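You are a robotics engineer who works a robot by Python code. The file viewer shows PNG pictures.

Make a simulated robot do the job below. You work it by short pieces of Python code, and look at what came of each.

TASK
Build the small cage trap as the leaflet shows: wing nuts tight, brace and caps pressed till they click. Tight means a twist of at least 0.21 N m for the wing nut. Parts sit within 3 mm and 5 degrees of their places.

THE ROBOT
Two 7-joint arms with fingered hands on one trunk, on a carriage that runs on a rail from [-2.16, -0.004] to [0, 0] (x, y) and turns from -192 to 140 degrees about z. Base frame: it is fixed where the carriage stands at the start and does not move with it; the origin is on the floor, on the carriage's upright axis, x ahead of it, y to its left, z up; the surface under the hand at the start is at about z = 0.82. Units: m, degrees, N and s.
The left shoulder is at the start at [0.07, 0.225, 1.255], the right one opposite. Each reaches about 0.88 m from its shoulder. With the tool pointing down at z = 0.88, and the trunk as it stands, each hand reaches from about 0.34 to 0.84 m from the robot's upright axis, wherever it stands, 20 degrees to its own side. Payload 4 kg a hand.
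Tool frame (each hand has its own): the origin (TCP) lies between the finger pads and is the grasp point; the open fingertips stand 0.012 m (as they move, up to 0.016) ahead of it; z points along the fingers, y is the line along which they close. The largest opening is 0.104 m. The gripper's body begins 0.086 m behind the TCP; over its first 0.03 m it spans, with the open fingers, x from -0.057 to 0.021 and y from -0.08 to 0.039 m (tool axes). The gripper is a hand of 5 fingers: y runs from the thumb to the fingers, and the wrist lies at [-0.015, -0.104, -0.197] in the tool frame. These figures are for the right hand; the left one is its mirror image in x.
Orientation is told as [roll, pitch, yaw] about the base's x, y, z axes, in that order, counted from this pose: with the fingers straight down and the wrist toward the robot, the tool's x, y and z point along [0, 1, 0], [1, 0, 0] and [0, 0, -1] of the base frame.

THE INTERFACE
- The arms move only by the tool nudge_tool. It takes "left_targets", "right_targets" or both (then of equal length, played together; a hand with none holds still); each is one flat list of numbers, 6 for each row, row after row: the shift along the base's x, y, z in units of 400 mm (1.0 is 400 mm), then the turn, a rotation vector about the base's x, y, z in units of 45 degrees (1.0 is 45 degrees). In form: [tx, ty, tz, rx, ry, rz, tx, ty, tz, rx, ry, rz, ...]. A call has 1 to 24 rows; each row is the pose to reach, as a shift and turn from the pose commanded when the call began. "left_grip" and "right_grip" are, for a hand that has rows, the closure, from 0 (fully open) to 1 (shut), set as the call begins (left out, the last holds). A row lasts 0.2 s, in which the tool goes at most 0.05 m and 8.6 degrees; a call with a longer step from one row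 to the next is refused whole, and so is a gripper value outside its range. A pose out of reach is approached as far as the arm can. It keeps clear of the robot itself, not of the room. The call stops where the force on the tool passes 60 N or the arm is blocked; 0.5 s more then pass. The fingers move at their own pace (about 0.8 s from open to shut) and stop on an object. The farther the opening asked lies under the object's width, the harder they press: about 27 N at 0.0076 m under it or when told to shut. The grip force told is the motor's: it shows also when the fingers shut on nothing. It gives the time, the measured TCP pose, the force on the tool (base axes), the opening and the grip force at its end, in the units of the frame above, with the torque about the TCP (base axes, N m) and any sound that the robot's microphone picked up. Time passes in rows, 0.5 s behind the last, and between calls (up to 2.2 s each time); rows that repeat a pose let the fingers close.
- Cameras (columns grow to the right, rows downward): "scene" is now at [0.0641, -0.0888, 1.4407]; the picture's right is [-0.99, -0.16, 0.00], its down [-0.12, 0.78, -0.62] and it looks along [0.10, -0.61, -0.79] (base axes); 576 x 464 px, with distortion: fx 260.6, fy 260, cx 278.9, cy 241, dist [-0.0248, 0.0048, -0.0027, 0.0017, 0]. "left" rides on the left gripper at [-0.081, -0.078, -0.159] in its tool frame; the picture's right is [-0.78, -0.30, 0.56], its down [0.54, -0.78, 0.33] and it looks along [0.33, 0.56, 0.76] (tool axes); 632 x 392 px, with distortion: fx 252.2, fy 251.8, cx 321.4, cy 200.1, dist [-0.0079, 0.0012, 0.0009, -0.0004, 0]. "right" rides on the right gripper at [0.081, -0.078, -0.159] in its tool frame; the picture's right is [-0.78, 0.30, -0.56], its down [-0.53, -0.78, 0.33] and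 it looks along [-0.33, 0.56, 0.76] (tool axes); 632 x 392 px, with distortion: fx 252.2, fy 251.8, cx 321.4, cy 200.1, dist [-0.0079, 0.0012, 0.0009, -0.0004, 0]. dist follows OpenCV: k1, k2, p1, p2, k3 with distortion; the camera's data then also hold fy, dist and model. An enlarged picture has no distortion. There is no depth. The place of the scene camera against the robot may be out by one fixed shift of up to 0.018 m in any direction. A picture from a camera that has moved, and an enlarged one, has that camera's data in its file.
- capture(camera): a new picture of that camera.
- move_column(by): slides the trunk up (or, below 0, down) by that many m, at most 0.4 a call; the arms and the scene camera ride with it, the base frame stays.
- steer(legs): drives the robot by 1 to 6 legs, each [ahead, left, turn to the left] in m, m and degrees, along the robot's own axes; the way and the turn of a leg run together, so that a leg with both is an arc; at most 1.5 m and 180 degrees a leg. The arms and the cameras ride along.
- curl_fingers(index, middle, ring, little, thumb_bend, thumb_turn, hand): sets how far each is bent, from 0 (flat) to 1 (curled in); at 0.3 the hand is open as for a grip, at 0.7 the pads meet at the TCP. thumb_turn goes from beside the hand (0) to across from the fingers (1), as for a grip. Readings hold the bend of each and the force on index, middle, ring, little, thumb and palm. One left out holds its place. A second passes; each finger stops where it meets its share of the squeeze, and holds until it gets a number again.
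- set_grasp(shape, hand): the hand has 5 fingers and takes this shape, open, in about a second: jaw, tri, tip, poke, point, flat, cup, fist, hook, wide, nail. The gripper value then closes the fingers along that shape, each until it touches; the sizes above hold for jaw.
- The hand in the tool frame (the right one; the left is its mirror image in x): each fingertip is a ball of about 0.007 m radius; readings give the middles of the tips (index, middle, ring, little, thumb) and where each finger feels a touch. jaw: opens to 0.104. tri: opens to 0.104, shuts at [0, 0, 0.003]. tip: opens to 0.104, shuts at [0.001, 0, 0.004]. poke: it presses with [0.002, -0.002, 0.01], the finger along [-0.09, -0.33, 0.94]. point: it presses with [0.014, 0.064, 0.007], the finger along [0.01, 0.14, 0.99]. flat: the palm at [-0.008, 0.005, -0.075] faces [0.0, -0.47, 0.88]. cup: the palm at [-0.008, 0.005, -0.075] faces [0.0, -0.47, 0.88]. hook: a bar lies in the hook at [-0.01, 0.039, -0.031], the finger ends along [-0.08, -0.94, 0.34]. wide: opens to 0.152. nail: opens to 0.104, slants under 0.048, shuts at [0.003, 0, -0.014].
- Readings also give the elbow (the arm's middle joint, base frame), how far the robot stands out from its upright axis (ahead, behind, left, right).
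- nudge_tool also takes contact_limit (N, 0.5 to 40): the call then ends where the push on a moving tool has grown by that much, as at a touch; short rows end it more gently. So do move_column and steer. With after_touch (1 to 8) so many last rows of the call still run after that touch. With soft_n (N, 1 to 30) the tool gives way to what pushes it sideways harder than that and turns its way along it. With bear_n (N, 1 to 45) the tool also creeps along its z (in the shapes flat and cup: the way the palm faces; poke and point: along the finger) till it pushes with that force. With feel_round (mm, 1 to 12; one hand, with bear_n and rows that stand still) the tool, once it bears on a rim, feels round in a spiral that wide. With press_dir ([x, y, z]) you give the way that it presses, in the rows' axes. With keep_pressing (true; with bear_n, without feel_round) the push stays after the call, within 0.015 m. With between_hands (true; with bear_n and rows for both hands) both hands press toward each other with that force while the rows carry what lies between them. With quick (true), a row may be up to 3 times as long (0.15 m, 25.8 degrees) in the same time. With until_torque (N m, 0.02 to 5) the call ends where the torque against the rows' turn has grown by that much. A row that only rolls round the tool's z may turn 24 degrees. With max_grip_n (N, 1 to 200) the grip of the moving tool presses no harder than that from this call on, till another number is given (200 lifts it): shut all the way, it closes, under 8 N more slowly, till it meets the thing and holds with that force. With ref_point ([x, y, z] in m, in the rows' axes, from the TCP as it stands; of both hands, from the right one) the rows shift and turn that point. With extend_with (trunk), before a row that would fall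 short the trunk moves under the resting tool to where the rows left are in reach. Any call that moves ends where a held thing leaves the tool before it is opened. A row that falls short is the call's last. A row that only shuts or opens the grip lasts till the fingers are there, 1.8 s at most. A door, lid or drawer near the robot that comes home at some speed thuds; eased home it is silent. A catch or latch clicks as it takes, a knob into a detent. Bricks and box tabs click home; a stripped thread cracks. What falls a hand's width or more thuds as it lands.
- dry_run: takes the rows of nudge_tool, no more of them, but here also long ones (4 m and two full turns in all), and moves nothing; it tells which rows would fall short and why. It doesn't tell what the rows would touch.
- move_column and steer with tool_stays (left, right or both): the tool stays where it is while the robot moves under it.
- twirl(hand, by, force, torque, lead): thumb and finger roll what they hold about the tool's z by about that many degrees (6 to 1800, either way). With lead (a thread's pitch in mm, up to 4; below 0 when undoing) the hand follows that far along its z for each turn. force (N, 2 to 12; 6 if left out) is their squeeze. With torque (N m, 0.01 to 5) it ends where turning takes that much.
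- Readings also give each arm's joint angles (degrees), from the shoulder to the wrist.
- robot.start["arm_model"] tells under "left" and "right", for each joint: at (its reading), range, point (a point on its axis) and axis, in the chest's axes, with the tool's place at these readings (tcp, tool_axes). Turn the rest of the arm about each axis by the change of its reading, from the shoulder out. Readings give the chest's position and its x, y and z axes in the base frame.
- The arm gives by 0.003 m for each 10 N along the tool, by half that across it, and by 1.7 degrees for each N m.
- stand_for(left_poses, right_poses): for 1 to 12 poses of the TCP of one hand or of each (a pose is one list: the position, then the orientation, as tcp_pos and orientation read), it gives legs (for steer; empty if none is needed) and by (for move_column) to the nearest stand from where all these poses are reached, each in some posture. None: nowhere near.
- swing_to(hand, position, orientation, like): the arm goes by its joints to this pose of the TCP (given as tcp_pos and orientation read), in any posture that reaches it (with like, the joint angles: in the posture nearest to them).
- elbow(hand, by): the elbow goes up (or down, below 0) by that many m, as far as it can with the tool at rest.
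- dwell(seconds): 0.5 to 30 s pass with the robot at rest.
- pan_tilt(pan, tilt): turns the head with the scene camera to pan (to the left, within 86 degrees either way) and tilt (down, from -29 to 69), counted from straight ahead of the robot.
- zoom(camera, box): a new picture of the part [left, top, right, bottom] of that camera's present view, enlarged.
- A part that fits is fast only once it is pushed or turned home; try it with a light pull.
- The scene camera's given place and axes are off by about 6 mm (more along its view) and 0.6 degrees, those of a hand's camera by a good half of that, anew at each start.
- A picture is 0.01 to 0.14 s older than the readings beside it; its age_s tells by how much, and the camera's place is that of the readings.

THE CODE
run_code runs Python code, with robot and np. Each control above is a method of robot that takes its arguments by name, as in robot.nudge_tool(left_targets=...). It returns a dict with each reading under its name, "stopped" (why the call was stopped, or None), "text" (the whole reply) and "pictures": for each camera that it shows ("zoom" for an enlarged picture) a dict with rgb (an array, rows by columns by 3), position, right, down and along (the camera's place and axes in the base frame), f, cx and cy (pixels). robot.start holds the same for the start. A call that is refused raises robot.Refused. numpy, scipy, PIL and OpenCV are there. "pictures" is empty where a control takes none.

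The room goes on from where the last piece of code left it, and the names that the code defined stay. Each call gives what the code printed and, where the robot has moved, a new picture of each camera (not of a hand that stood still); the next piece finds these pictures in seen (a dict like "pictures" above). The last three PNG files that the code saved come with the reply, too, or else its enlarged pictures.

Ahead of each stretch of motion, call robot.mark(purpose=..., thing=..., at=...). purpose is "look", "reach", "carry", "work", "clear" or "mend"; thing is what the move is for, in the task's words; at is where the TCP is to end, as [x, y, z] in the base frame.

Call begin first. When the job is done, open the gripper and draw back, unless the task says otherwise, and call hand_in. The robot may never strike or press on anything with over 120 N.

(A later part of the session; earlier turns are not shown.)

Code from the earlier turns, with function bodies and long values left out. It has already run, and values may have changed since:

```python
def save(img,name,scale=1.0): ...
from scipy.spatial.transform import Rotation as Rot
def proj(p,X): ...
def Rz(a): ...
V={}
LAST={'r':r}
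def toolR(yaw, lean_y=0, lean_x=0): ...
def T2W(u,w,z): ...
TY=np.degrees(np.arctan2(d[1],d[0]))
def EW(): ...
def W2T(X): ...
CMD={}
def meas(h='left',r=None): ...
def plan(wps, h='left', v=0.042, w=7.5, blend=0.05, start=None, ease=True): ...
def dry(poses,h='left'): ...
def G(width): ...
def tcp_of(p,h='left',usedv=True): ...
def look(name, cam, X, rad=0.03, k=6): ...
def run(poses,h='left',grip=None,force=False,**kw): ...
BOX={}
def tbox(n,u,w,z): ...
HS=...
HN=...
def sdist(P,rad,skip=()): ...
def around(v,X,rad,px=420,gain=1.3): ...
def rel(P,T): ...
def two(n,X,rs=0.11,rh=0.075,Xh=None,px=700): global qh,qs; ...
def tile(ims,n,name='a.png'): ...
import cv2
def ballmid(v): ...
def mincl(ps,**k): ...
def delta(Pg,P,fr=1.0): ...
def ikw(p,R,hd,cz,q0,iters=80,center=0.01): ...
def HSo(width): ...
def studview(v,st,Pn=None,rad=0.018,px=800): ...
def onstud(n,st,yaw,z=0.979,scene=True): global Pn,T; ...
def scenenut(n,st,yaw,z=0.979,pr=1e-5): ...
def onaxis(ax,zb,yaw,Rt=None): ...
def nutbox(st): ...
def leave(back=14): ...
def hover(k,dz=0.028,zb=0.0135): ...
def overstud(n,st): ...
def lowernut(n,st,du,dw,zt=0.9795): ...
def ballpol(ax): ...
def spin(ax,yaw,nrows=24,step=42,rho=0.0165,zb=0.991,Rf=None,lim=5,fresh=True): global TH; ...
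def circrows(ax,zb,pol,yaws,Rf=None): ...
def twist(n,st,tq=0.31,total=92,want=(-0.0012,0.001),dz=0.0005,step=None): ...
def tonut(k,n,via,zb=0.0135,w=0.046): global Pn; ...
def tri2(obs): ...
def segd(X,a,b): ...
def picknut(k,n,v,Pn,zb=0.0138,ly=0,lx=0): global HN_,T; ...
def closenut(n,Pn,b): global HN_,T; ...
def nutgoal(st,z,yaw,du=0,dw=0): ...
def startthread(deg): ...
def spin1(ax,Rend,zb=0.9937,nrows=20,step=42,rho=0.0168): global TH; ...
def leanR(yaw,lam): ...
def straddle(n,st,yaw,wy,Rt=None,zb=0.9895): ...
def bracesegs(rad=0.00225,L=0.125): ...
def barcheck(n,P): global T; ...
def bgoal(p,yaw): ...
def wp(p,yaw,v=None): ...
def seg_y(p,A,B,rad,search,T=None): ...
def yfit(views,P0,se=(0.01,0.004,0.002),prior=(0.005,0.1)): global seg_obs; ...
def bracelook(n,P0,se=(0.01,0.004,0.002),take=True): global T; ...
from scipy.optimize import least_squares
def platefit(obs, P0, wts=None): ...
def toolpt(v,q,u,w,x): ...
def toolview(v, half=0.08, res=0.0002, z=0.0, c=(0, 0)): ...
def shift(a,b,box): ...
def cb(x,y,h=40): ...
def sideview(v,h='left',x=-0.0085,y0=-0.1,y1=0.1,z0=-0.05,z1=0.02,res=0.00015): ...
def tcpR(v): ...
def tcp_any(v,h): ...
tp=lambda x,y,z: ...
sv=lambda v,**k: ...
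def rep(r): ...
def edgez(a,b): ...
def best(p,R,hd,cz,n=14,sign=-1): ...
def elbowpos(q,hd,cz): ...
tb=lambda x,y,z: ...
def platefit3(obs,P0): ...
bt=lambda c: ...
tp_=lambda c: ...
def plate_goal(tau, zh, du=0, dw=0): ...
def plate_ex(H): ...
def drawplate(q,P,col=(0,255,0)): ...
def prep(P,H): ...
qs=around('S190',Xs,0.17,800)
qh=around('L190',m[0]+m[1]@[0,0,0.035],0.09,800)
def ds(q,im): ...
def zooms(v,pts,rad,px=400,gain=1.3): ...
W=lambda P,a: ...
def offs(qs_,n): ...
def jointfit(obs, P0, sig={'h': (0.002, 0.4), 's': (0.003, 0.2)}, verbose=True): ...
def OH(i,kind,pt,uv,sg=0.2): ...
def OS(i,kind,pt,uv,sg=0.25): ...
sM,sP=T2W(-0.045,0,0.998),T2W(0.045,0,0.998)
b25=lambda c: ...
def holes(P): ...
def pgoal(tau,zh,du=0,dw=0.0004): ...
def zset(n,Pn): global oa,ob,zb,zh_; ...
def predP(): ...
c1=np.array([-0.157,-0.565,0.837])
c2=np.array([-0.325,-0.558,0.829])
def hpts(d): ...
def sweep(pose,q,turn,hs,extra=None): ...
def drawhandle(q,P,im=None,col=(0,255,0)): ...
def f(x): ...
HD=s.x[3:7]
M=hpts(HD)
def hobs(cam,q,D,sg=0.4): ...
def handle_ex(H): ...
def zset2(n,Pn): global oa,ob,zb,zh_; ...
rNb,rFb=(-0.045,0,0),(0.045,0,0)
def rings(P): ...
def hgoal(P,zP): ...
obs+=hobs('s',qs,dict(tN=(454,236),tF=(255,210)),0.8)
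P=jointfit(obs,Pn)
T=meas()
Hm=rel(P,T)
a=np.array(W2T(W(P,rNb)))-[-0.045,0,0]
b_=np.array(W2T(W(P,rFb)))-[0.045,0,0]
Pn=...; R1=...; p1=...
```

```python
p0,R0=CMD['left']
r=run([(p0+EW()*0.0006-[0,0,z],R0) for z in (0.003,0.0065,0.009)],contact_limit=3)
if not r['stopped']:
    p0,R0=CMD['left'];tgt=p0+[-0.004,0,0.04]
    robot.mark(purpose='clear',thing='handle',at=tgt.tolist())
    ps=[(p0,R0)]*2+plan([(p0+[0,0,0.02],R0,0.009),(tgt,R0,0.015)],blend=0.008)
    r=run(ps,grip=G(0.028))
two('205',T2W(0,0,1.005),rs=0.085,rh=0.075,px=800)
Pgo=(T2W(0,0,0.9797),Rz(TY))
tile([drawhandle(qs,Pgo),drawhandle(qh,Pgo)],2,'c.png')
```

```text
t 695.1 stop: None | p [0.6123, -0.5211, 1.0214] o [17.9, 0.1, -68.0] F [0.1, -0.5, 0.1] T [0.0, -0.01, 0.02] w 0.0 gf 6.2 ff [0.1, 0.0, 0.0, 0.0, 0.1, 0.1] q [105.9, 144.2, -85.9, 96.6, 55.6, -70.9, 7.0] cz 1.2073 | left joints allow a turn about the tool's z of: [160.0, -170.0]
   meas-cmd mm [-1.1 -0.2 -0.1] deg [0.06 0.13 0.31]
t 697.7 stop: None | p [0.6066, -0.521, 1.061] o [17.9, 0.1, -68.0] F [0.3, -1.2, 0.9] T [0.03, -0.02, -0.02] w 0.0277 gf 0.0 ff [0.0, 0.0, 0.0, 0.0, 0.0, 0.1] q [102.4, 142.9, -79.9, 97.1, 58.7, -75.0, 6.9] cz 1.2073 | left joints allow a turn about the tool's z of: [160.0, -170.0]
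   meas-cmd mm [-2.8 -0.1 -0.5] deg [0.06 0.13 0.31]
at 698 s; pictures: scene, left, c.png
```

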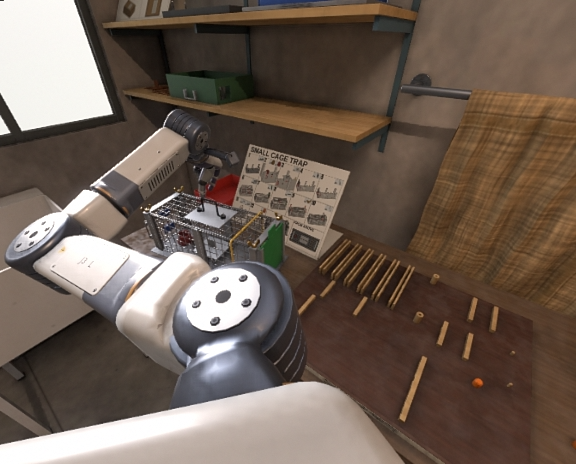

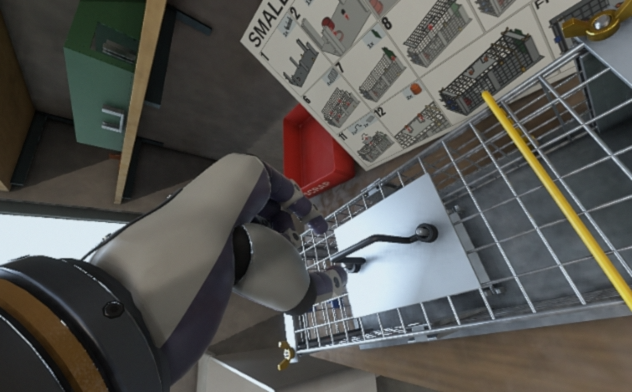

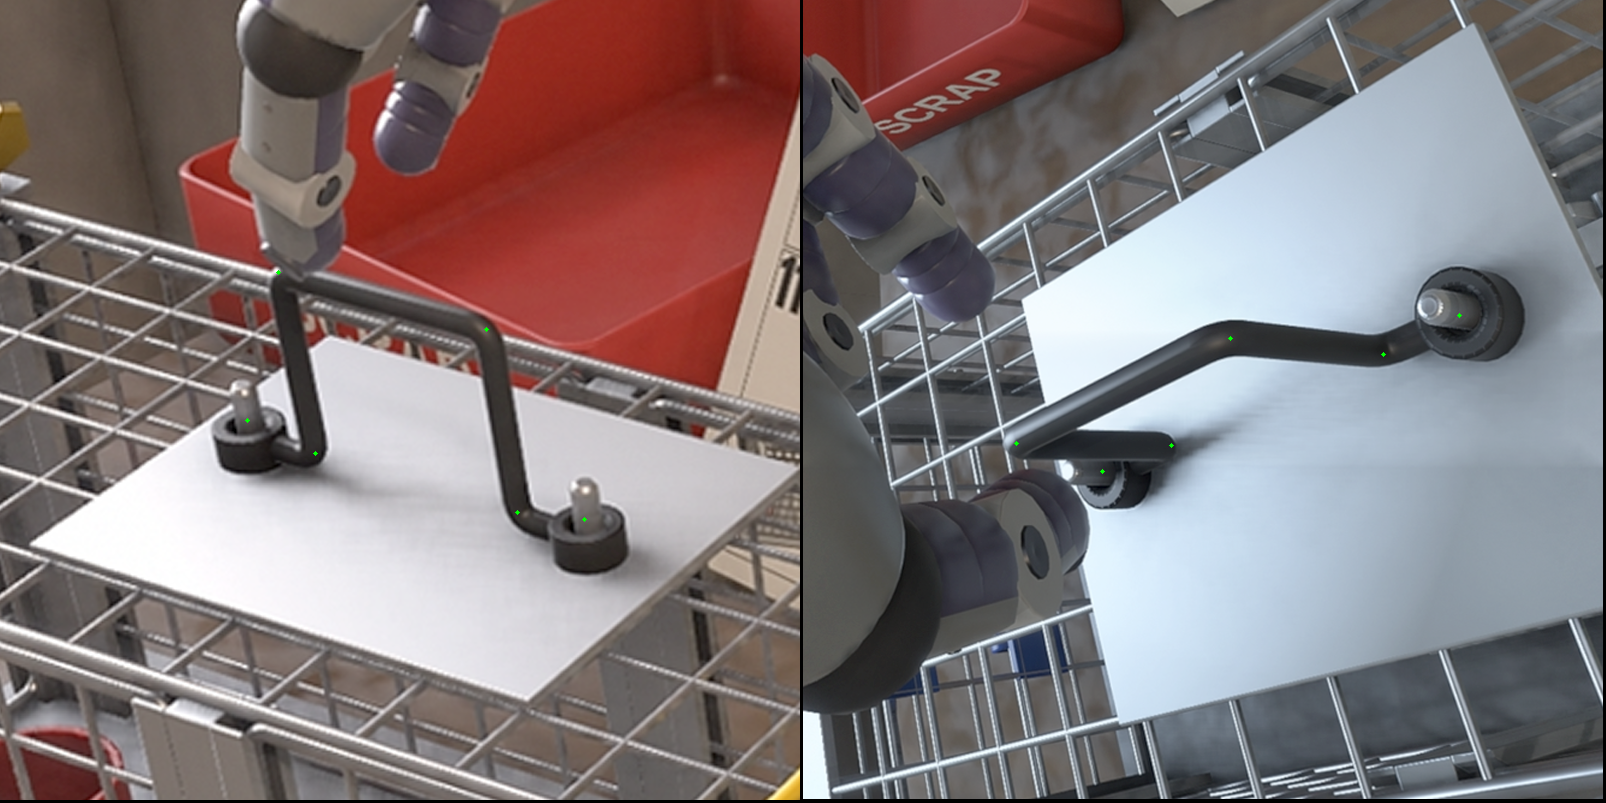

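```python
for k in ('handle',): BOX.pop(k,None)
tbox('hlegM',(-0.031,-0.024),(-0.0035,0.0035),(0.98,1.033));tbox('hlegP',(0.024,0.031),(-0.0035,0.0035),(0.98,1.033));tbox('hbar',(-0.031,0.031),(-0.0035,0.0035),(1.026,1.033))
def capmask(q):
    im=q['rgb'].astype(float);r_,g_,b_=im[...,0],im[...,1],im[...,2]
    s=(r_-b_)/(r_+g_+b_+20)
    mk=(s>0.40).astype(np.uint8);n,lab,st,cen=cv2.connectedComponentsWithStats(mk)
    k=1+np.argmax(st[1:,4]);mk=(lab==k).astype(np.uint8);mk=cv2.morphologyEx(mk,cv2.MORPH_CLOSE,np.ones((5,5),np.uint8))
    cs,_=cv2.findContours(mk,cv2.RETR_EXTERNAL,cv2.CHAIN_APPROX_NONE);return max(cs,key=len)[:,0].astype(float)
def cappts(D):
    r_,h,rt,hc=D;a=np.linspace(0,2*np.pi,40,endpoint=False);c,s=np.cos(a),np.sin(a)
    return np.vstack([np.c_[r_*c,r_*s,0*a],np.c_[r_*c,r_*s,0*a+h-hc],np.c_[rt*c,rt*s,0*a+h]])
def hulld(q,P,D,pts):
    uv=proj(q,P[0]+cappts(D)@P[1].T).astype(np.float32);h=cv2.convexHull(uv)
    from scipy.spatial import ConvexHull
    E=ConvexHull(proj(q,P[0]+cappts(D)@P[1].T)).equations
    d=(P[0]-q['position'])@q['along'];return (pts@E[:,:2].T+E[:,2]).max(1)*d/q['f']
ims=[];res={}
for nm,cc,z0,vs in (('c1',c1,0.828,['S197a','L197a','R196a']),('c2',c2,0.820,['S197b','L197b','R196b'])):
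    Q=[around(v,cc,0.018,350,1.0) for v in vs];Cn=[capmask(q)[::6] for q in Q]
    def f(x):
        return np.concatenate([hulld(q,(np.array([x[0],x[1],z0])+x[6+3*i:9+3*i],np.eye(3)),x[2:6],c)/0.0003/np.sqrt(len(c)/30) for i,(q,c) in enumerate(zip(Q,Cn))]+[x[6:12]/0.0015,x[12:]/0.005])
    s=least_squares(f,np.r_[cc[:2],0.007,0.016,0.005,0.002,np.zeros(9)],x_scale=0.001,loss='soft_l1');print(nm,np.round(s.x,4));res[nm]=s.x
    for i,(q,c) in enumerate(zip(Q,Cn)):
        im=q['rgb'].copy();x=s.x
        for p in proj(q,np.array([x[0],x[1],z0])+x[6+3*i:9+3*i]+cappts(x[2:6])): cv2.circle(im,(int(p[0]),int(p[1])),1,(0,255,0),-1)
        for p in c: cv2.circle(im,(int(p[0]),int(p[1])),1,(0,0,255),-1)
        ims.append(im)
tile(ims,3,'a.png')
```

```text
c1 [-0.1583 -0.5663  0.0068  0.0162  0.0046  0.0036  0.      0.0006  0.0008  0.0003 -0.0009 -0.0005 -0.0048  0.0024  0.0018]
c2 [-0.3266 -0.5606  0.007   0.0153  0.0059  0.0023  0.0002  0.0009 -0.0003 -0.0001 -0.001  -0.0002 -0.0009  0.001  -0.0021]
at 698 s; pictures: a.png
```

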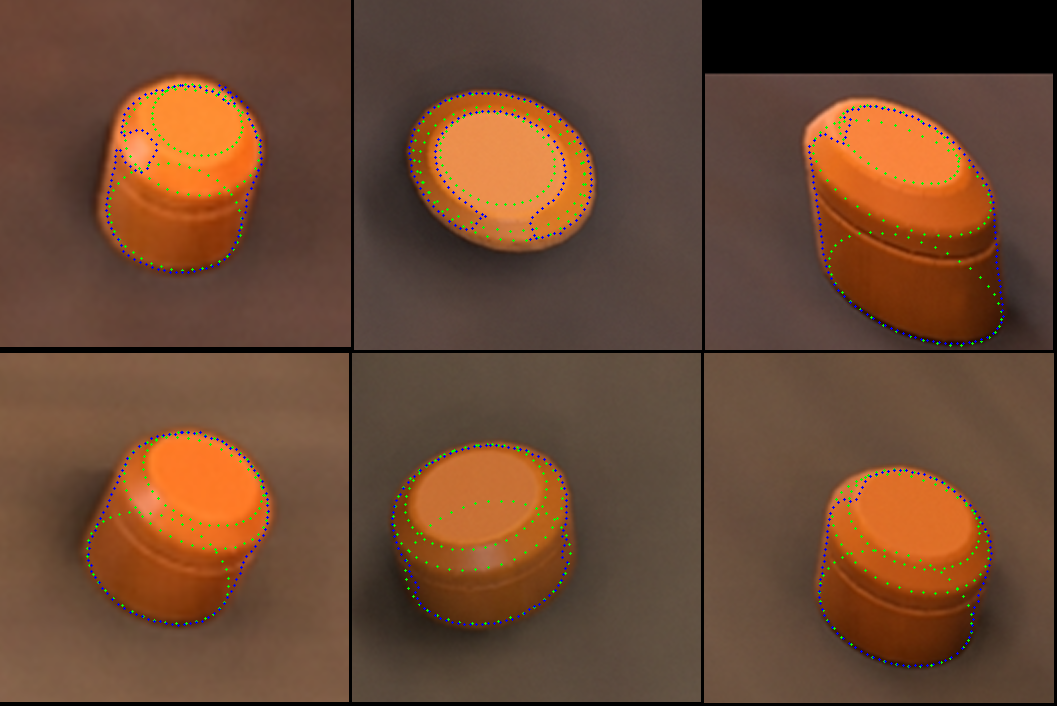

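```python
def capmask(q,th=0.31):
    im=cv2.GaussianBlur(q['rgb'],(0,0),1.0).astype(float);r_,g_,b_=im[...,0],im[...,1],im[...,2]
    s=(r_-b_)/(r_+g_+b_+20);mk=((s>th)&(r_>g_*1.3)).astype(np.uint8);n,lab,st,cen=cv2.connectedComponentsWithStats(mk)
    k=1+np.argmax(st[1:,4]);pts=np.argwhere(lab==k)[:,::-1].astype(np.int32);mk=np.zeros_like(mk);cv2.fillConvexPoly(mk,cv2.convexHull(pts),1)
    cs,_=cv2.findContours(mk,cv2.RETR_EXTERNAL,cv2.CHAIN_APPROX_NONE);return max(cs,key=len)[:,0].astype(float)
for nm,cc,z0,vs in (('c1',c1,0.828,['S197a','L197a','R196a']),('c2',c2,0.820,['S197b','L197b','R196b'])):
    Q=[around(v,cc,0.018,350,1.0) for v in vs];Cn=[capmask(q)[::6] for q in Q]
    def f(x):
        return np.concatenate([hulld(q,(np.array([x[0],x[1],z0])+x[6+3*i:9+3*i],np.eye(3)),x[2:6],c)/0.0003/np.sqrt(len(c)/30) for i,(q,c) in enumerate(zip(Q,Cn))]+[x[6:12]/0.0015,x[12:]/0.005,[(x[4]-0.005)/0.0002]])
    s=least_squares(f,np.r_[cc[:2],0.007,0.016,0.005,0.002,np.zeros(9)],x_scale=0.001,loss='soft_l1');print(nm,np.round(s.x,4));res[nm]=s.x
X=np.array([-0.2387,-0.791,0.855])
a=around('S198',X+[0,0,0.02],0.085,800);b=around('L198',X+[0,0,0.02],0.075,800);T=tcp_of('L198')
for nm,u1,u2 in (('midDIP',(502,139),(86,333)),('idxDIP',(610,250),(175,203)),('idxPIP',(675,194),(94,115)),('thIP',(303,217),(274,546))):
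    Xp,e=tri2([(a,*u1),(b,*u2)]);print(nm,np.round(T[1].T@(Xp-T[0]),4),e)
print(V['L198']['rd']['left_fingertips'])
```

```text
c1 [-0.1576 -0.5665  0.0075  0.0064  0.005  -0.0076 -0.      0.001   0.0013 -0.0003 -0.0007 -0.0025  0.0039 -0.0023 -0.0068]
c2 [-0.3269 -0.5605  0.0075  0.0126  0.005  -0.0009  0.001   0.0013  0.0007 -0.0012 -0.0011 -0.0036  0.0017 -0.0012 -0.006 ]
midDIP [ 0.0019  0.0042 -0.029 ] [0.6 0.6]
idxDIP [-0.0088  0.0301 -0.0078] [0.4 0.4]
idxPIP [-0.0122  0.0359 -0.0319] [0.4 0.4]
thIP [-0.0076 -0.0322 -0.0126] [0.4 0.4]
[[0.0003, 0.0217, 0.0051], [0.0086, -0.0028, -0.0471], [0.0247, -0.0071, -0.0552], [0.037, -0.0082, -0.0619], [-0.0005, -0.0227, 0.0029]]
at 698 s; pictures: none, as the robot has not moved
```

```python
CD=(0.0075,0.016,0.005,0.0028)
def HT(w):
    d=w/2+0.007;e=d-0.022
    S=[(0,d,0.004,.0075),(-.001,0.030+0.8*e,-0.008,.008),(-.004,0.036+0.45*e,-0.032,.009),(0,-d,0.003,.008),(0,-0.032+0.8*e,-0.0126,.0095),(-.002,-0.039+0.45*e,-0.043,.012),
    (.0086,-.003,-.047,.0075),(.0095,.004,-.029,.008),(.011,.016,-.028,.008),(.012,.028,-.028,.009),(.0247,-.007,-.055,.0075),(.026,.0,-.037,.008),(.028,.013,-.035,.008),(.029,.025,-.034,.009),(.037,-.008,-.06,.007),(.041,-.002,-.044,.0075),(.044,.018,-.043,.008)]
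    return np.vstack([np.array(S),HS[13:]])
NM_=['iball','idip','ipip','tball','tip','tmcp','mt','mdip','mmid','mpip','rt','rdip','rmid','rpip','lt','ldip','lpip']+list(HN[13:])
q0=np.array(LAST['r']['left_joint angles']);hd=LAST['r']['robot x, y, heading'][2]
for u in (-0.045,0.045):
  for yaw in ((-78,-93,-108,-120) if u<0 else (-68,-78,-93,-108)):
    o=[]
    for ly in (8,16,24):
        R=toolR(yaw,ly);p=T2W(u,0,0.998)-R@[0,0,0.0037];hs=HT(0.024)
        d,n,i=[x for x in sdist(p+hs[:,:3]@R.T,hs[:,3]) if x[1] in('hlegM','hlegP','hbar','bracep')][0]
        q,ep,er=ikw(p,R,hd,1.207,q0,iters=80,center=0.004);o.append('ly%d %s %.0fmm q2 %d q4 %d e%.0f'%(ly,NM_[i],d,q[1],q[3],ep*1000))
    print(u,yaw,o)
```

```text
-0.045 -78 ['ly8 rdip 1mm q2 145 q4 97 e0', 'ly16 rdip 3mm q2 145 q4 102 e0', 'ly24 rdip 6mm q2 144 q4 107 e0']
-0.045 -93 ['ly8 rdip 1mm q2 145 q4 92 e0', 'ly16 rdip 3mm q2 145 q4 98 e0', 'ly24 rdip 7mm q2 145 q4 104 e0']
-0.045 -108 ['ly8 rdip 3mm q2 143 q4 86 e0', 'ly16 rdip 4mm q2 145 q4 93 e0', 'ly24 tball 6mm q2 145 q4 99 e0']
-0.045 -120 ['ly8 tball 3mm q2 141 q4 80 e0', 'ly16 tball 3mm q2 144 q4 87 e0', 'ly24 tball 3mm q2 145 q4 94 e0']
0.045 -68 ['ly8 tball 11mm q2 143 q4 82 e0', 'ly16 mdip 7mm q2 144 q4 87 e0', 'ly24 mdip 2mm q2 144 q4 92 e0']
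0.045 -78 ['ly8 mdip 11mm q2 143 q4 79 e0', 'ly16 mdip 6mm q2 144 q4 85 e0', 'ly24 mdip 1mm q2 145 q4 91 e0']
0.045 -93 ['ly8 mdip 10mm q2 141 q4 72 e0', 'ly16 mdip 5mm q2 144 q4 80 e0', 'ly24 mdip 1mm q2 145 q4 87 e0']
0.045 -108 ['ly8 iball 6mm q2 138 q4 63 e0', 'ly16 mdip 4mm q2 142 q4 72 e0', 'ly24 mdip -0mm q2 144 q4 80 e0']
at 698 s; pictures: none, as the robot has not moved
```

```python
c1=np.array([-0.158,-0.5662,0.828]);c2=np.array([-0.327,-0.5603,0.820])
Rc=toolR(-112,6);BMz=np.array([0,0,0.0037])
pc=c1+[0,0,0.0113]-Rc@BMz
robot.mark(purpose='reach',thing='cap',at=pc.tolist())
p0,R0=CMD['left']
ps=plan([(np.array([0.33,-0.55,1.075]),toolR(-80,12)),(np.array([-0.10,-0.565,0.965]),Rc),(pc+[0,0,0.05],Rc,0.04),(pc+[0,0,0.028],Rc,0.02)],blend=0.1,v=0.047,w=7)
print(len(ps),dry(ps)[:60]);c=mincl(ps,hs=HSo(0.028),top=4)
if len(ps)<=24 and c>8:
    r=run(ps)
    two('206',c1+[0,0,0.02],rs=0.05,rh=0.05,px=700)
    tile([qs['rgb'],qh['rgb']],2,'a.png')
```

```text
21 every row is in reach
left fingertips at the last pose, as n
clear mm: [(18.1, 'cap1', 'ttip', 20), (23.6, 'hbar', 'itip', 1), (23.6, 'hlegM', 'itip', 1), (32.7, 'tray', 'itip', 20)] | rows 21 ik err 0.0000 q_end [ 74.  51. -96. 114.  35. -81.  88.]
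t 702.3 stop: None | p [-0.1593, -0.5668, 0.8742] o [6.1, -0.1, -111.8] F [-0.5, 0.5, 0.5] T [-0.04, 0.03, 0.01] w 0.0277 gf 0.1 ff [0.1, 0.0, 0.0, 0.1, 0.0, 0.0] q [84.4, 49.5, -107.8, 113.7, 38.6, -77.0, 93.6] cz 1.2066 | left joints allow a turn about the tool's z of: [230.0, -100.0]
   meas-cmd mm [-0.9 -0.7  3.2] deg [-0.13 -0.06  0.2 ]
at 702 s; pictures: scene, left, a.png
```

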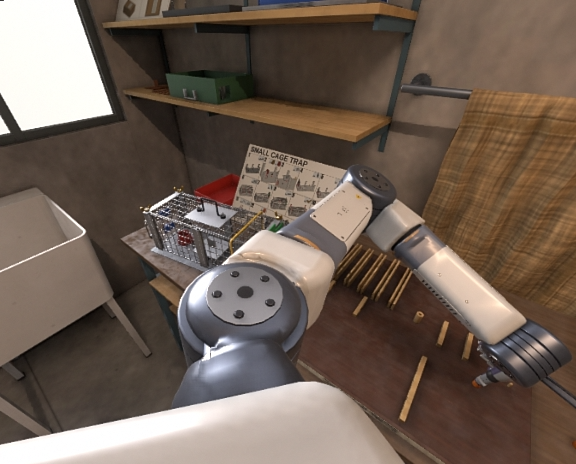

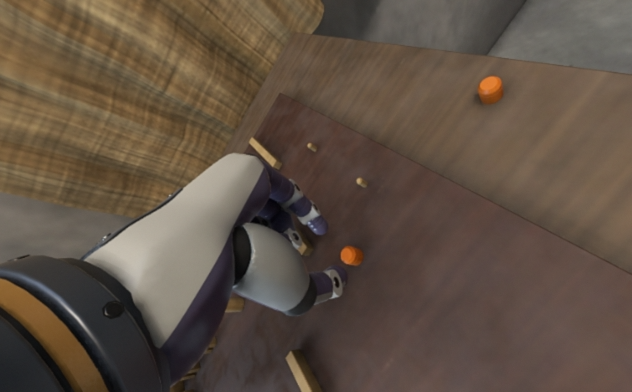

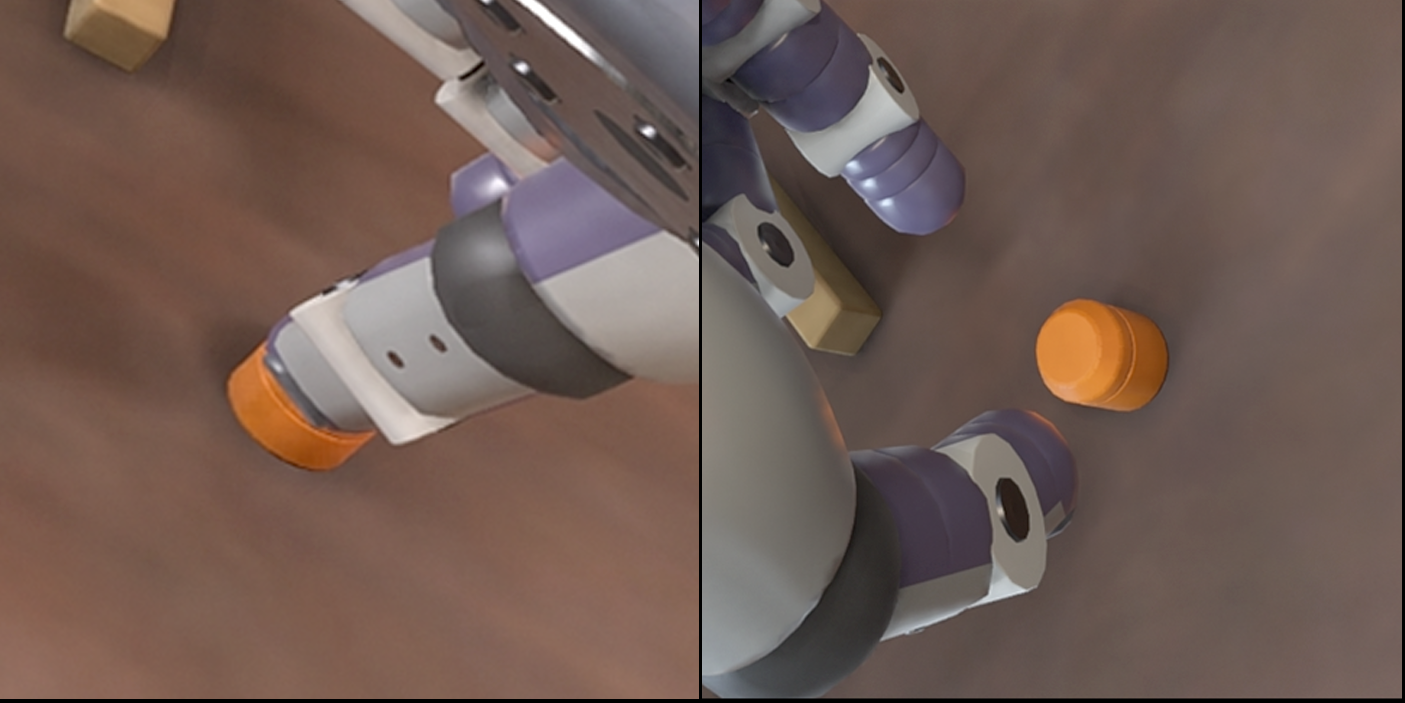

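```python
def capfit(v,X0,fixz=True,rad=0.018,occl=None,show_=None):
    q=around(v,X0+[0,0,0.008],rad,350,1.0);c=capmask(q)[::5]
    def f(x): return np.r_[hulld(q,(X0+x,np.eye(3)),CD,c)/0.0002/np.sqrt(len(c)/30),x[2]/(1e-5 if fixz else 0.01)]
    s=least_squares(f,np.zeros(3),x_scale=0.001,loss='soft_l1');Xc=X0+s.x
    im=q['rgb'].copy()
    for p in proj(q,Xc+cappts(CD)): cv2.circle(im,(int(p[0]),int(p[1])),1,(0,255,0),-1)
    return Xc,im
Xc,im=capfit('L206',c1);Xf,im2=capfit('L206',c1,False);print(np.round(Xc,4),np.round(Xf,4),np.round(ballmid('L206'),4))
look('L206b','left',c2+[0,0,0.008],0.02,6);Xc2,im3=capfit('L206b',c2);print(np.round(Xc2,4))
tile([im,im2,im3],3,'a.png')
d=Xc+[0,0,0.0113]-ballmid('L206');print(np.round(d*1000,1))
```

```text
[-0.1587 -0.5671  0.828 ] [-0.1577 -0.5689  0.8248] [-0.1594 -0.5664  0.8704]
[-0.3272 -0.5606  0.82  ]
[  0.8  -0.7 -31.1]
at 702 s; pictures: a.png
```

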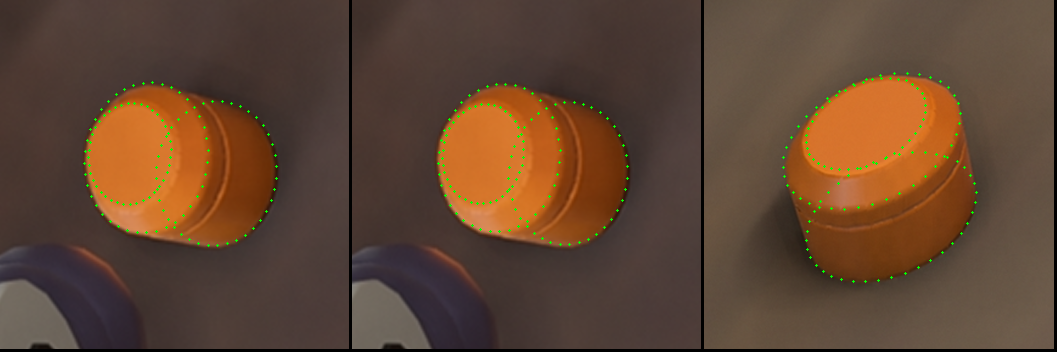

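```python
m=meas();goal=m[0]+d
r=run(plan([(goal+[0.0005,0.0003,0],Rc,0.011)]),grip=G(0.026),contact_limit=2.5)
err=meas()[0]-goal;print('err',np.round(err*1000,1))
look('L207','left',c1+[0,0,0.01],0.04,4);Xc,im=capfit('L207',c1);e2=ballmid('L207')-(Xc+[0,0,0.0113]);print('view err',np.round(e2*1000,1),'tool',np.round(Rc.T@e2*1000,1),LAST['r']['left_fingertips'][0],LAST['r']['left_fingertips'][4])
tile([around('L207',c1+[0,0,0.01],0.035,600)['rgb'],im],2,'a.png')
```

```text
t 703.9 stop: None | p [-0.1588, -0.5694, 0.8419] o [6.1, -0.1, -111.8] F [0.0, -0.3, 0.4] T [-0.03, -0.02, 0.0] w 0.0264 gf 0.1 ff [0.0, 0.0, 0.0, 0.1, 0.0, 0.0] q [80.8, 48.6, -108.5, 111.1, 35.2, -74.7, 94.9] cz 1.2066 | left joints allow a turn about the tool's z of: [60.0, -100.0]
   meas-cmd mm [-0.8 -2.2 -1.2] deg [-0.13 -0.06  0.2 ]
err [-0.3 -1.9 -1.2]
view err [ 0.8 -2.6  0.3] tool [ 1.7  2.1 -0.1] [0.0001, 0.0198, 0.0041] [0.0002, -0.0212, 0.0029]
at 704 s; pictures: scene, left, a.png
```

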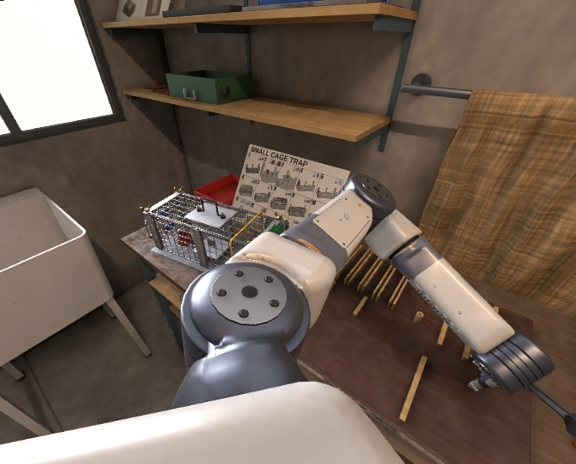

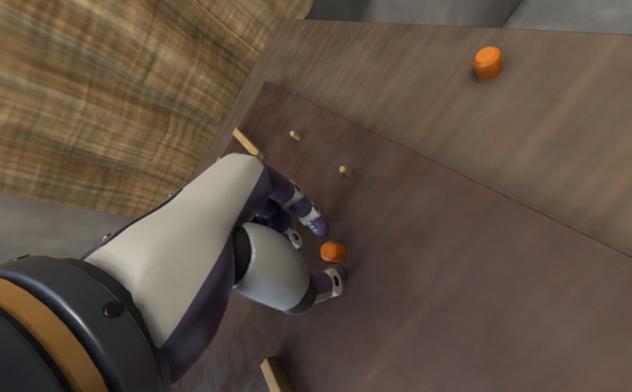

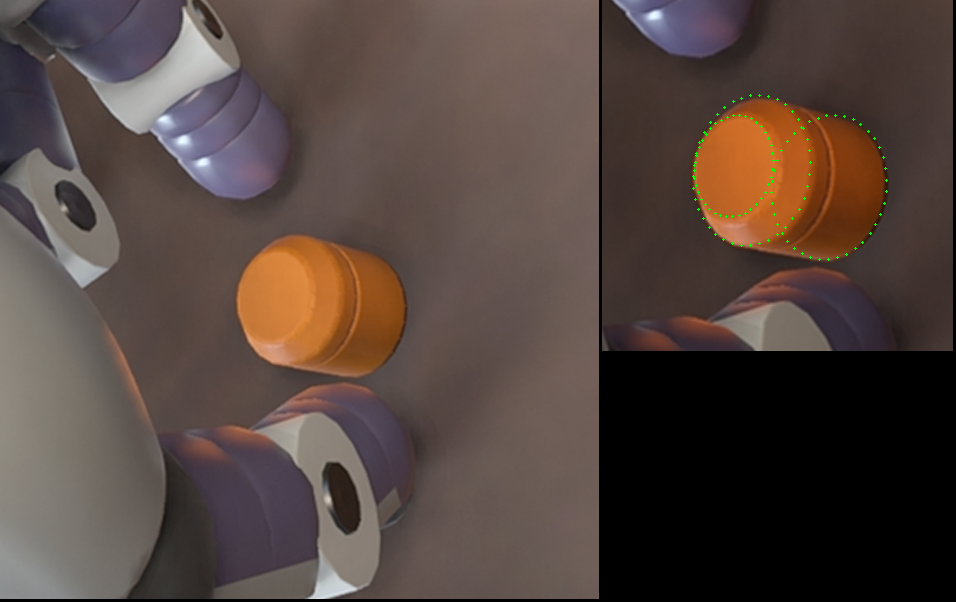

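```python
c_=CMD['left'][0]+[-0.0003,0.0023,0.0002]
r=run([(c_,Rc)]*6,grip=1.0,max_grip_n=5);rep(r);print(r['left_fingertips'][0],r['left_fingertips'][4],r.get('left_touch'))
look('L208','left',c1+[0,0,0.01],0.04,4);look('S208','scene',c1+[0,0,0.01],0.04,6)
tile([around('L208',c1+[0,0,0.01],0.03,600)['rgb'],around('S208',c1+[0,0,0.01],0.03,600)['rgb']],2,'a.png')
```

```text
t 705.6 stop: None | p [-0.1589, -0.5675, 0.8445] o [6.1, -0.1, -111.8] F [1.0, -0.1, 0.5] T [0.0, 0.01, -0.02] w 0.0083 gf 4.7 ff [5.6, 0.1, 0.1, 0.0, 5.5, 0.1] q [80.7, 48.5, -108.5, 111.4, 35.0, -75.0, 95.2] cz 1.2066 | left joints allow a turn about the tool's z of: [60.0, -100.0]
   meas-cmd mm [-0.6 -2.6  1.2] deg [-0.13 -0.06  0.2 ]
  tips [[9.6, 3.7], [-3.6, -54.2], [-6.7, -62.3], [-15.9, 3.0]] touch [[4.6, 4.2], None, None, None, [-9.5, 3.2]]
[-0.0012, 0.0096, 0.0037] [-0.0001, -0.0159, 0.003] [[-0.0004, 0.0046, 0.0042], None, None, None, [-0.0005, -0.0095, 0.0032]]
at 706 s; pictures: scene, left, a.png
```

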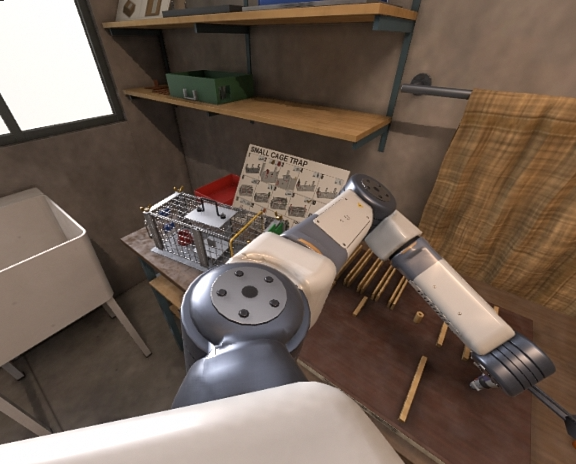

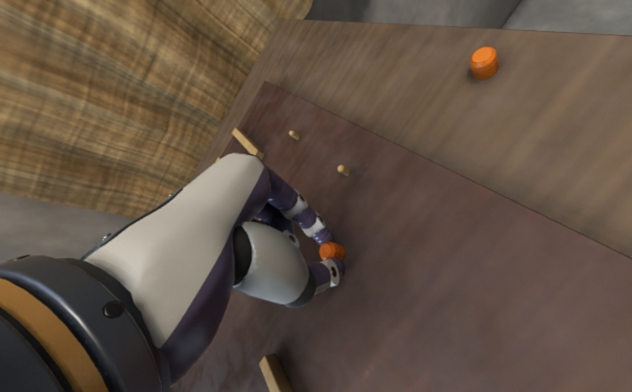

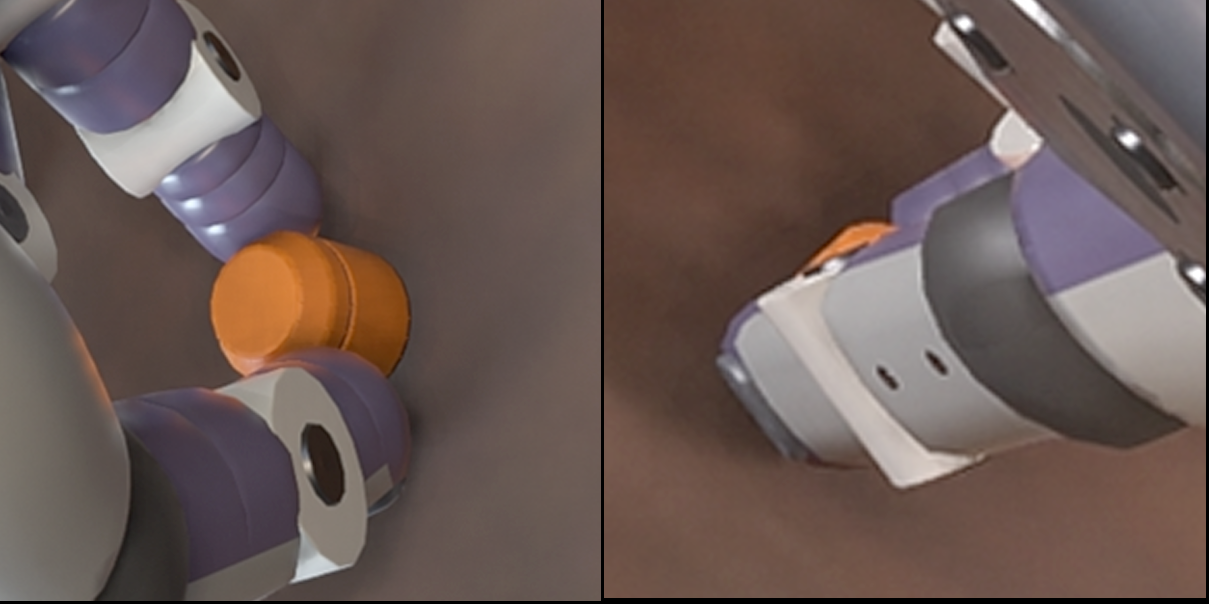

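```python
def cap_obs(v,X0,rad=0.016,px=400):
    q=around(v,X0,rad,px,1.0);im=cv2.GaussianBlur(q['rgb'],(0,0),1.0).astype(float);r_,g_,b_=im[...,0],im[...,1],im[...,2]
    s=(r_-b_)/(r_+g_+b_+20);mk=((s>0.31)&(r_>g_*1.3)).astype(np.uint8);n,lab,st,cen=cv2.connectedComponentsWithStats(mk)
    k=1+np.argmax(st[1:,4]);mk=(lab==k).astype(np.uint8);cs,_=cv2.findContours(mk,cv2.RETR_EXTERNAL,cv2.CHAIN_APPROX_NONE);c=max(cs,key=len)[:,0].astype(float)
    from scipy.spatial import ConvexHull
    E=ConvexHull(c).equations;on=(c@E[:,:2].T+E[:,2]).max(1)>-1.5
    return q,c[on][::3]
def capdraw(q,P,c=None):
    im=q['rgb'].copy()
    for p in proj(q,P[0]+cappts(CD)@P[1].T): cv2.circle(im,(int(round(p[0])),int(round(p[1]))),1,(0,255,0),-1)
    if c is not None:
        for p in c: cv2.circle(im,(int(p[0]),int(p[1])),1,(0,0,255),-1)
    return im
CD=(0.0073,0.016,0.005,0.0028)
def cap_in_hand(v,P0,xprior=0.0007):
    # cap held between the tips: its axis passes near the line between them
    T=tcp_of(v);q,c=cap_obs(v,P0[0]+P0[1]@[0,0,0.008]);ft=np.array(V[v]['rd']['left_fingertips'])[[0,4]];bm=ft.mean(0)
    def PP(x):return P0[0]+x[:3],Rot.from_rotvec(T[1]@np.array([x[3],x[4],0])).as_matrix()@P0[1]
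    def f(x):
        P=PP(x);H=rel(P,T);a=H[1][:,2];t=(bm-H[0])@a;off=H[0]+a*t-bm
        return np.r_[hulld(q,P,CD,c)/0.00015/np.sqrt(len(c)/25),off[0]/xprior,(off[1]+0.0005)/0.0007,x[3]/0.08,x[4]/0.15]
    s=least_squares(f,np.zeros(5),x_scale=[.001]*3+[.02]*2,loss='soft_l1');P=PP(s.x);H=rel(P,T);a=H[1][:,2];t=(bm-H[0])@a
    print('cap base',np.round(P[0],4),'axis',np.round(P[1][:,2],3),'pinch height mm %.1f'%(t*1000),'axis off',np.round((H[0]+a*t-bm)*1000,1))
    return P,H,capdraw(q,P,c)
P,Hc,im=cap_in_hand('L208',(np.array([-0.159,-0.5665,0.828]),np.eye(3)));save(im,'a.png',1.5)
```

```text
cap base [-0.1571 -0.5657  0.8282] axis [ 0.061 -0.103  0.993] pinch height mm 13.2 axis off [1.8 1.7 0.5]
at 706 s; pictures: a.png
```

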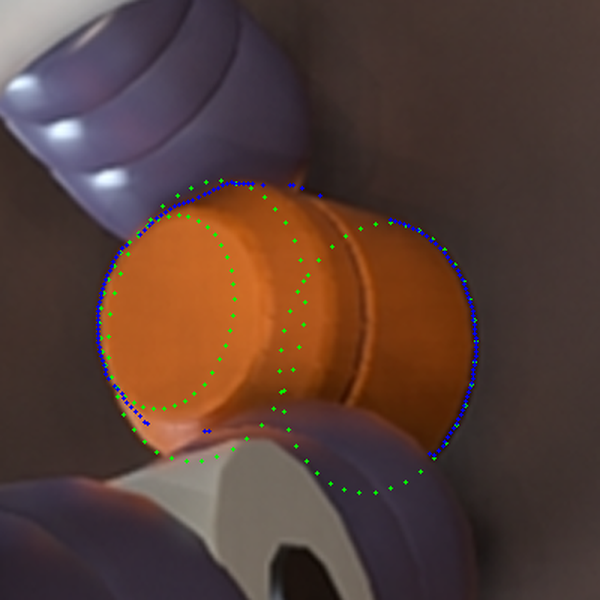

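```python
Xa=np.array([-0.159,-0.5668,0.837])
qa=around('L207',Xa,0.013,700,1.0);qb=around('L208',Xa,0.013,700,1.0)
def enh(q):
    g=q['rgb'][...,0].astype(float)*0.6+q['rgb'][...,1]*0.8;g=np.clip((g-80)*2.0,0,255);im=np.dstack([g]*3).astype(np.uint8)
    for k in range(0,im.shape[0],50):cv2.line(im,(k,0),(k,8),(255,255,0),1);cv2.line(im,(0,k),(8,k),(255,255,0),1)
    return im
tile([enh(qa),enh(qb)],2,'a.png');print(qa['rgb'].shape,qb['rgb'].shape)
```

```text
(701, 701, 3) (698, 704, 3)
at 706 s; pictures: a.png
```

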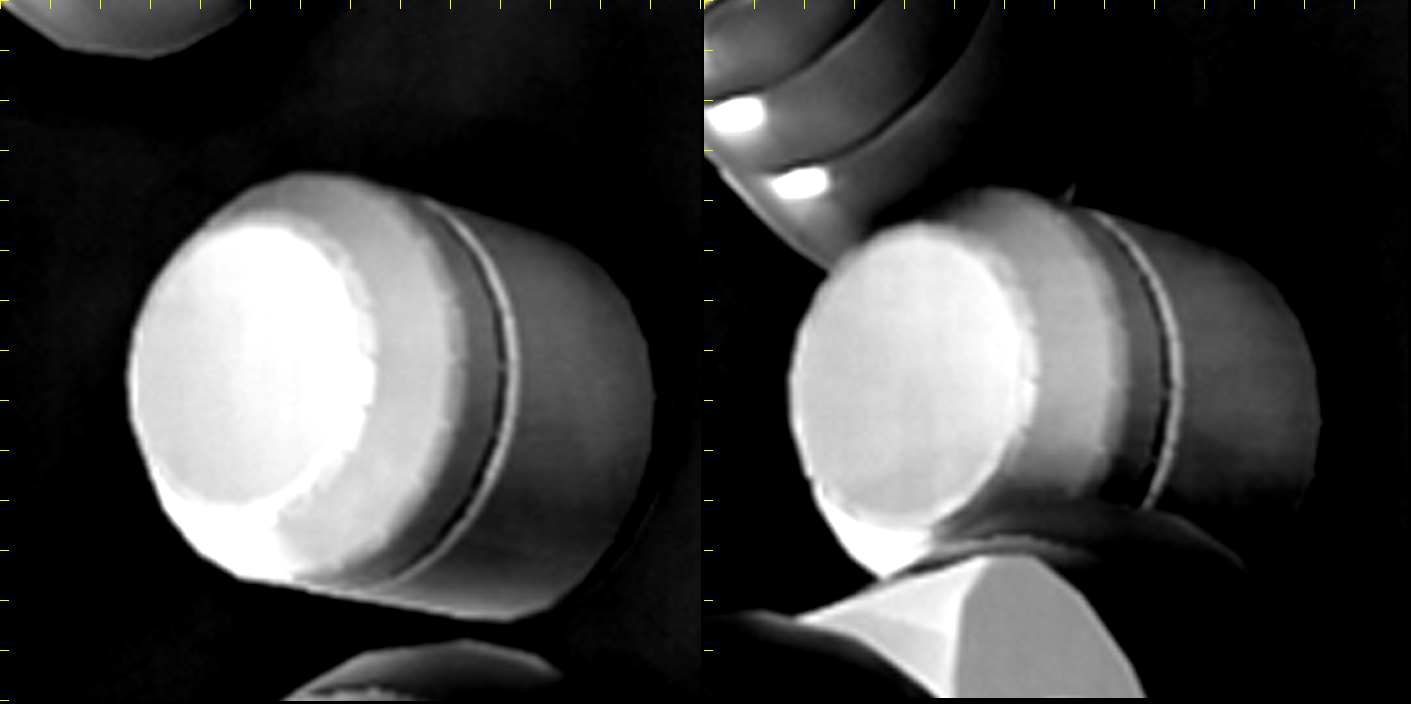

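```python
def circd(q,P,r_,z,pts):
    a=np.linspace(0,2*np.pi,360);uv=proj(q,P[0]+np.c_[r_*np.cos(a),r_*np.sin(a),0*a+z]@P[1].T);pts=np.array(pts,float)
    dd=np.linalg.norm(pts[:,None]-uv[None],axis=2);i=dd.argmin(1);n=uv[i]-uv.mean(0);t=uv[np.minimum(i+1,359)]-uv[np.maximum(i-1,0)];nn=np.c_[t[:,1],-t[:,0]];nn/=np.linalg.norm(nn,axis=1)[:,None];nn*=np.sign((nn*n).sum(1))[:,None]
    return ((pts-uv[i])*nn).sum(1)*((P[0]-q['position'])@q['along'])/q['f']
A=dict(top=[(131,375),(260,213),(372,360),(235,508),(180,250),(340,265),(345,445),(165,480)],ch=[(462,365),(440,265),(420,500),(360,565),(310,172),(200,548)],gr=[(510,365),(475,245),(480,490),(410,578)],base=[(655,398),(630,295),(625,520),(550,610)])
def rims(q,P,D,A):
    r1,R,h,hc,hg=D;S=dict(top=(r1,h),ch=(R,h-hc),gr=(R,hg),base=(R,0))
    return np.concatenate([circd(q,P,*S[k],A[k]) for k in A])
s=least_squares(lambda x:np.r_[rims(qa,(np.array([x[0],x[1],0.828]),np.eye(3)),x[2:],A)/1e-4],[-0.159,-0.5668,0.005,0.0073,0.016,0.003,0.01],x_scale=0.001);print(np.round(s.x,4),np.round(np.abs(s.fun).max(),1));RD=s.x[2:]
CD=(RD[1],RD[2],RD[0],RD[3])
B=dict(top=[(792,385),(920,224),(1035,370),(905,528),(1005,275),(1005,460),(830,490)],ch=[(1126,375),(1105,280),(1105,470),(990,187)],gr=[(1173,380),(1140,255),(1150,500)],base=[(1321,420),(1295,310),(1312,480)])
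B={k:[(u-704,v) for u,v in p] for k,p in B.items()}
def caprim(q,v,B,P0):
    T=tcp_of(v);bm=np.array(V[v]['rd']['left_fingertips'])[[0,4]].mean(0)
    def PP(x):return P0[0]+x[:3],Rot.from_rotvec([x[3],x[4],0]).as_matrix()@P0[1]
    s=least_squares(lambda x:rims(q,PP(x),RD,B)/1e-4,np.zeros(5),x_scale=[.001]*3+[.02]*2);P=PP(s.x);H=rel(P,T);a=H[1][:,2];t=(bm-H[0])@a
    print('base',np.round(P[0],4),'axis',np.round(P[1][:,2],3),'pinch h %.1f'%(t*1000),'axis off',np.round((H[0]+a*t-bm)*1000,1),'sd',np.round(np.sqrt(np.diag(np.linalg.inv(s.jac.T@s.jac)))*[1000,1000,1000,57,57],1),np.round(np.abs(s.fun).max(),1));return P,H
P,Hc=caprim(qb,'L208',B,(np.array([-0.159,-0.5665,0.829]),np.eye(3)))
```

```text
[-0.1581 -0.5659  0.0054  0.0075  0.0152  0.0029  0.0093] 3.3
base [-0.1568 -0.5664  0.829 ] axis [-0.002  0.009  1.   ] pinch h 12.7 axis off [1.  1.2 0.1] sd [0.3 0.6 0.7 0.6 0.6] 1.8
at 706 s; pictures: none, as the robot has not moved
```

```python
robot.mark(purpose='mend',thing='cap',at=(CMD['left'][0]-[0,0,0.002]).tolist())
c_=CMD['left'][0]+[0.0008,0,-0.0020]
r=run([(c_,Rc)]*2,grip=G(0.019),contact_limit=3);rep(r)
m=meas()
look('L209','left',c1+[0,0,0.01],0.04,4);Xc,im=capfit('L209',c1);e2=ballmid('L209')-Xc;print('ballmid - cap base',np.round(e2*1000,1),'tool',np.round(Rc.T@(e2-[0,0,e2[2]])*1000,1))
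if 0.0075<e2[2]<0.0118 and abs((Rc.T@(e2-[0,0,e2[2]]))[0])<0.0022:
    r=run([CMD['left']]*4,grip=1.0,max_grip_n=5);rep(r)
    look('L210','left',c1+[0,0,0.01],0.04,4)
    qb=around('L210',Xa,0.013,700,1.0);tile([around('L210',c1+[0,0,0.01],0.03,700)['rgb'],enh(qb)],2,'a.png')
else: save(im,'a.png')
```

```text
t 706.6 stop: None | p [-0.1579, -0.5659, 0.842] o [6.1, -0.1, -111.8] F [0.1, -0.1, 0.9] T [-0.01, 0.0, 0.01] w 0.0168 gf 0.0 ff [0.1, 0.0, 0.0, 0.0, 0.0, 0.0] q [80.6, 48.5, -108.5, 111.5, 34.8, -75.0, 95.3] cz 1.2066 | left joints allow a turn about the tool's z of: [60.0, -100.0]
   meas-cmd mm [-0.4 -1.   0.7] deg [-0.13 -0.06  0.2 ]
  tips [[15.9, 5.6], [-3.9, -53.7], [-8.5, -60.9], [-20.0, 3.2]] touch [None, None, None, None, None]
ballmid - cap base [-0.3  0.4 11.1] tool [-0.4 -0.3 -0. ]
t 708.1 stop: None | p [-0.158, -0.5659, 0.8421] o [6.1, -0.1, -111.8] F [0.5, -0.6, -0.1] T [-0.03, 0.0, 0.0] w 0.0063 gf 5.2 ff [5.6, 0.0, 0.0, 0.0, 5.5, 0.0] q [80.6, 48.5, -108.5, 111.5, 34.9, -75.0, 95.3] cz 1.2066 | left joints allow a turn about the tool's z of: [60.0, -100.0]
   meas-cmd mm [-0.5 -1.   0.8] deg [-0.13 -0.06  0.2 ]
  tips [[9.4, 4.5], [-2.7, -55.1], [-7.3, -62.0], [-15.3, 2.8]] touch [[6.1, 3.9], None, None, None, [-8.5, 2.5]]
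at 708 s; pictures: scene, a.png
```

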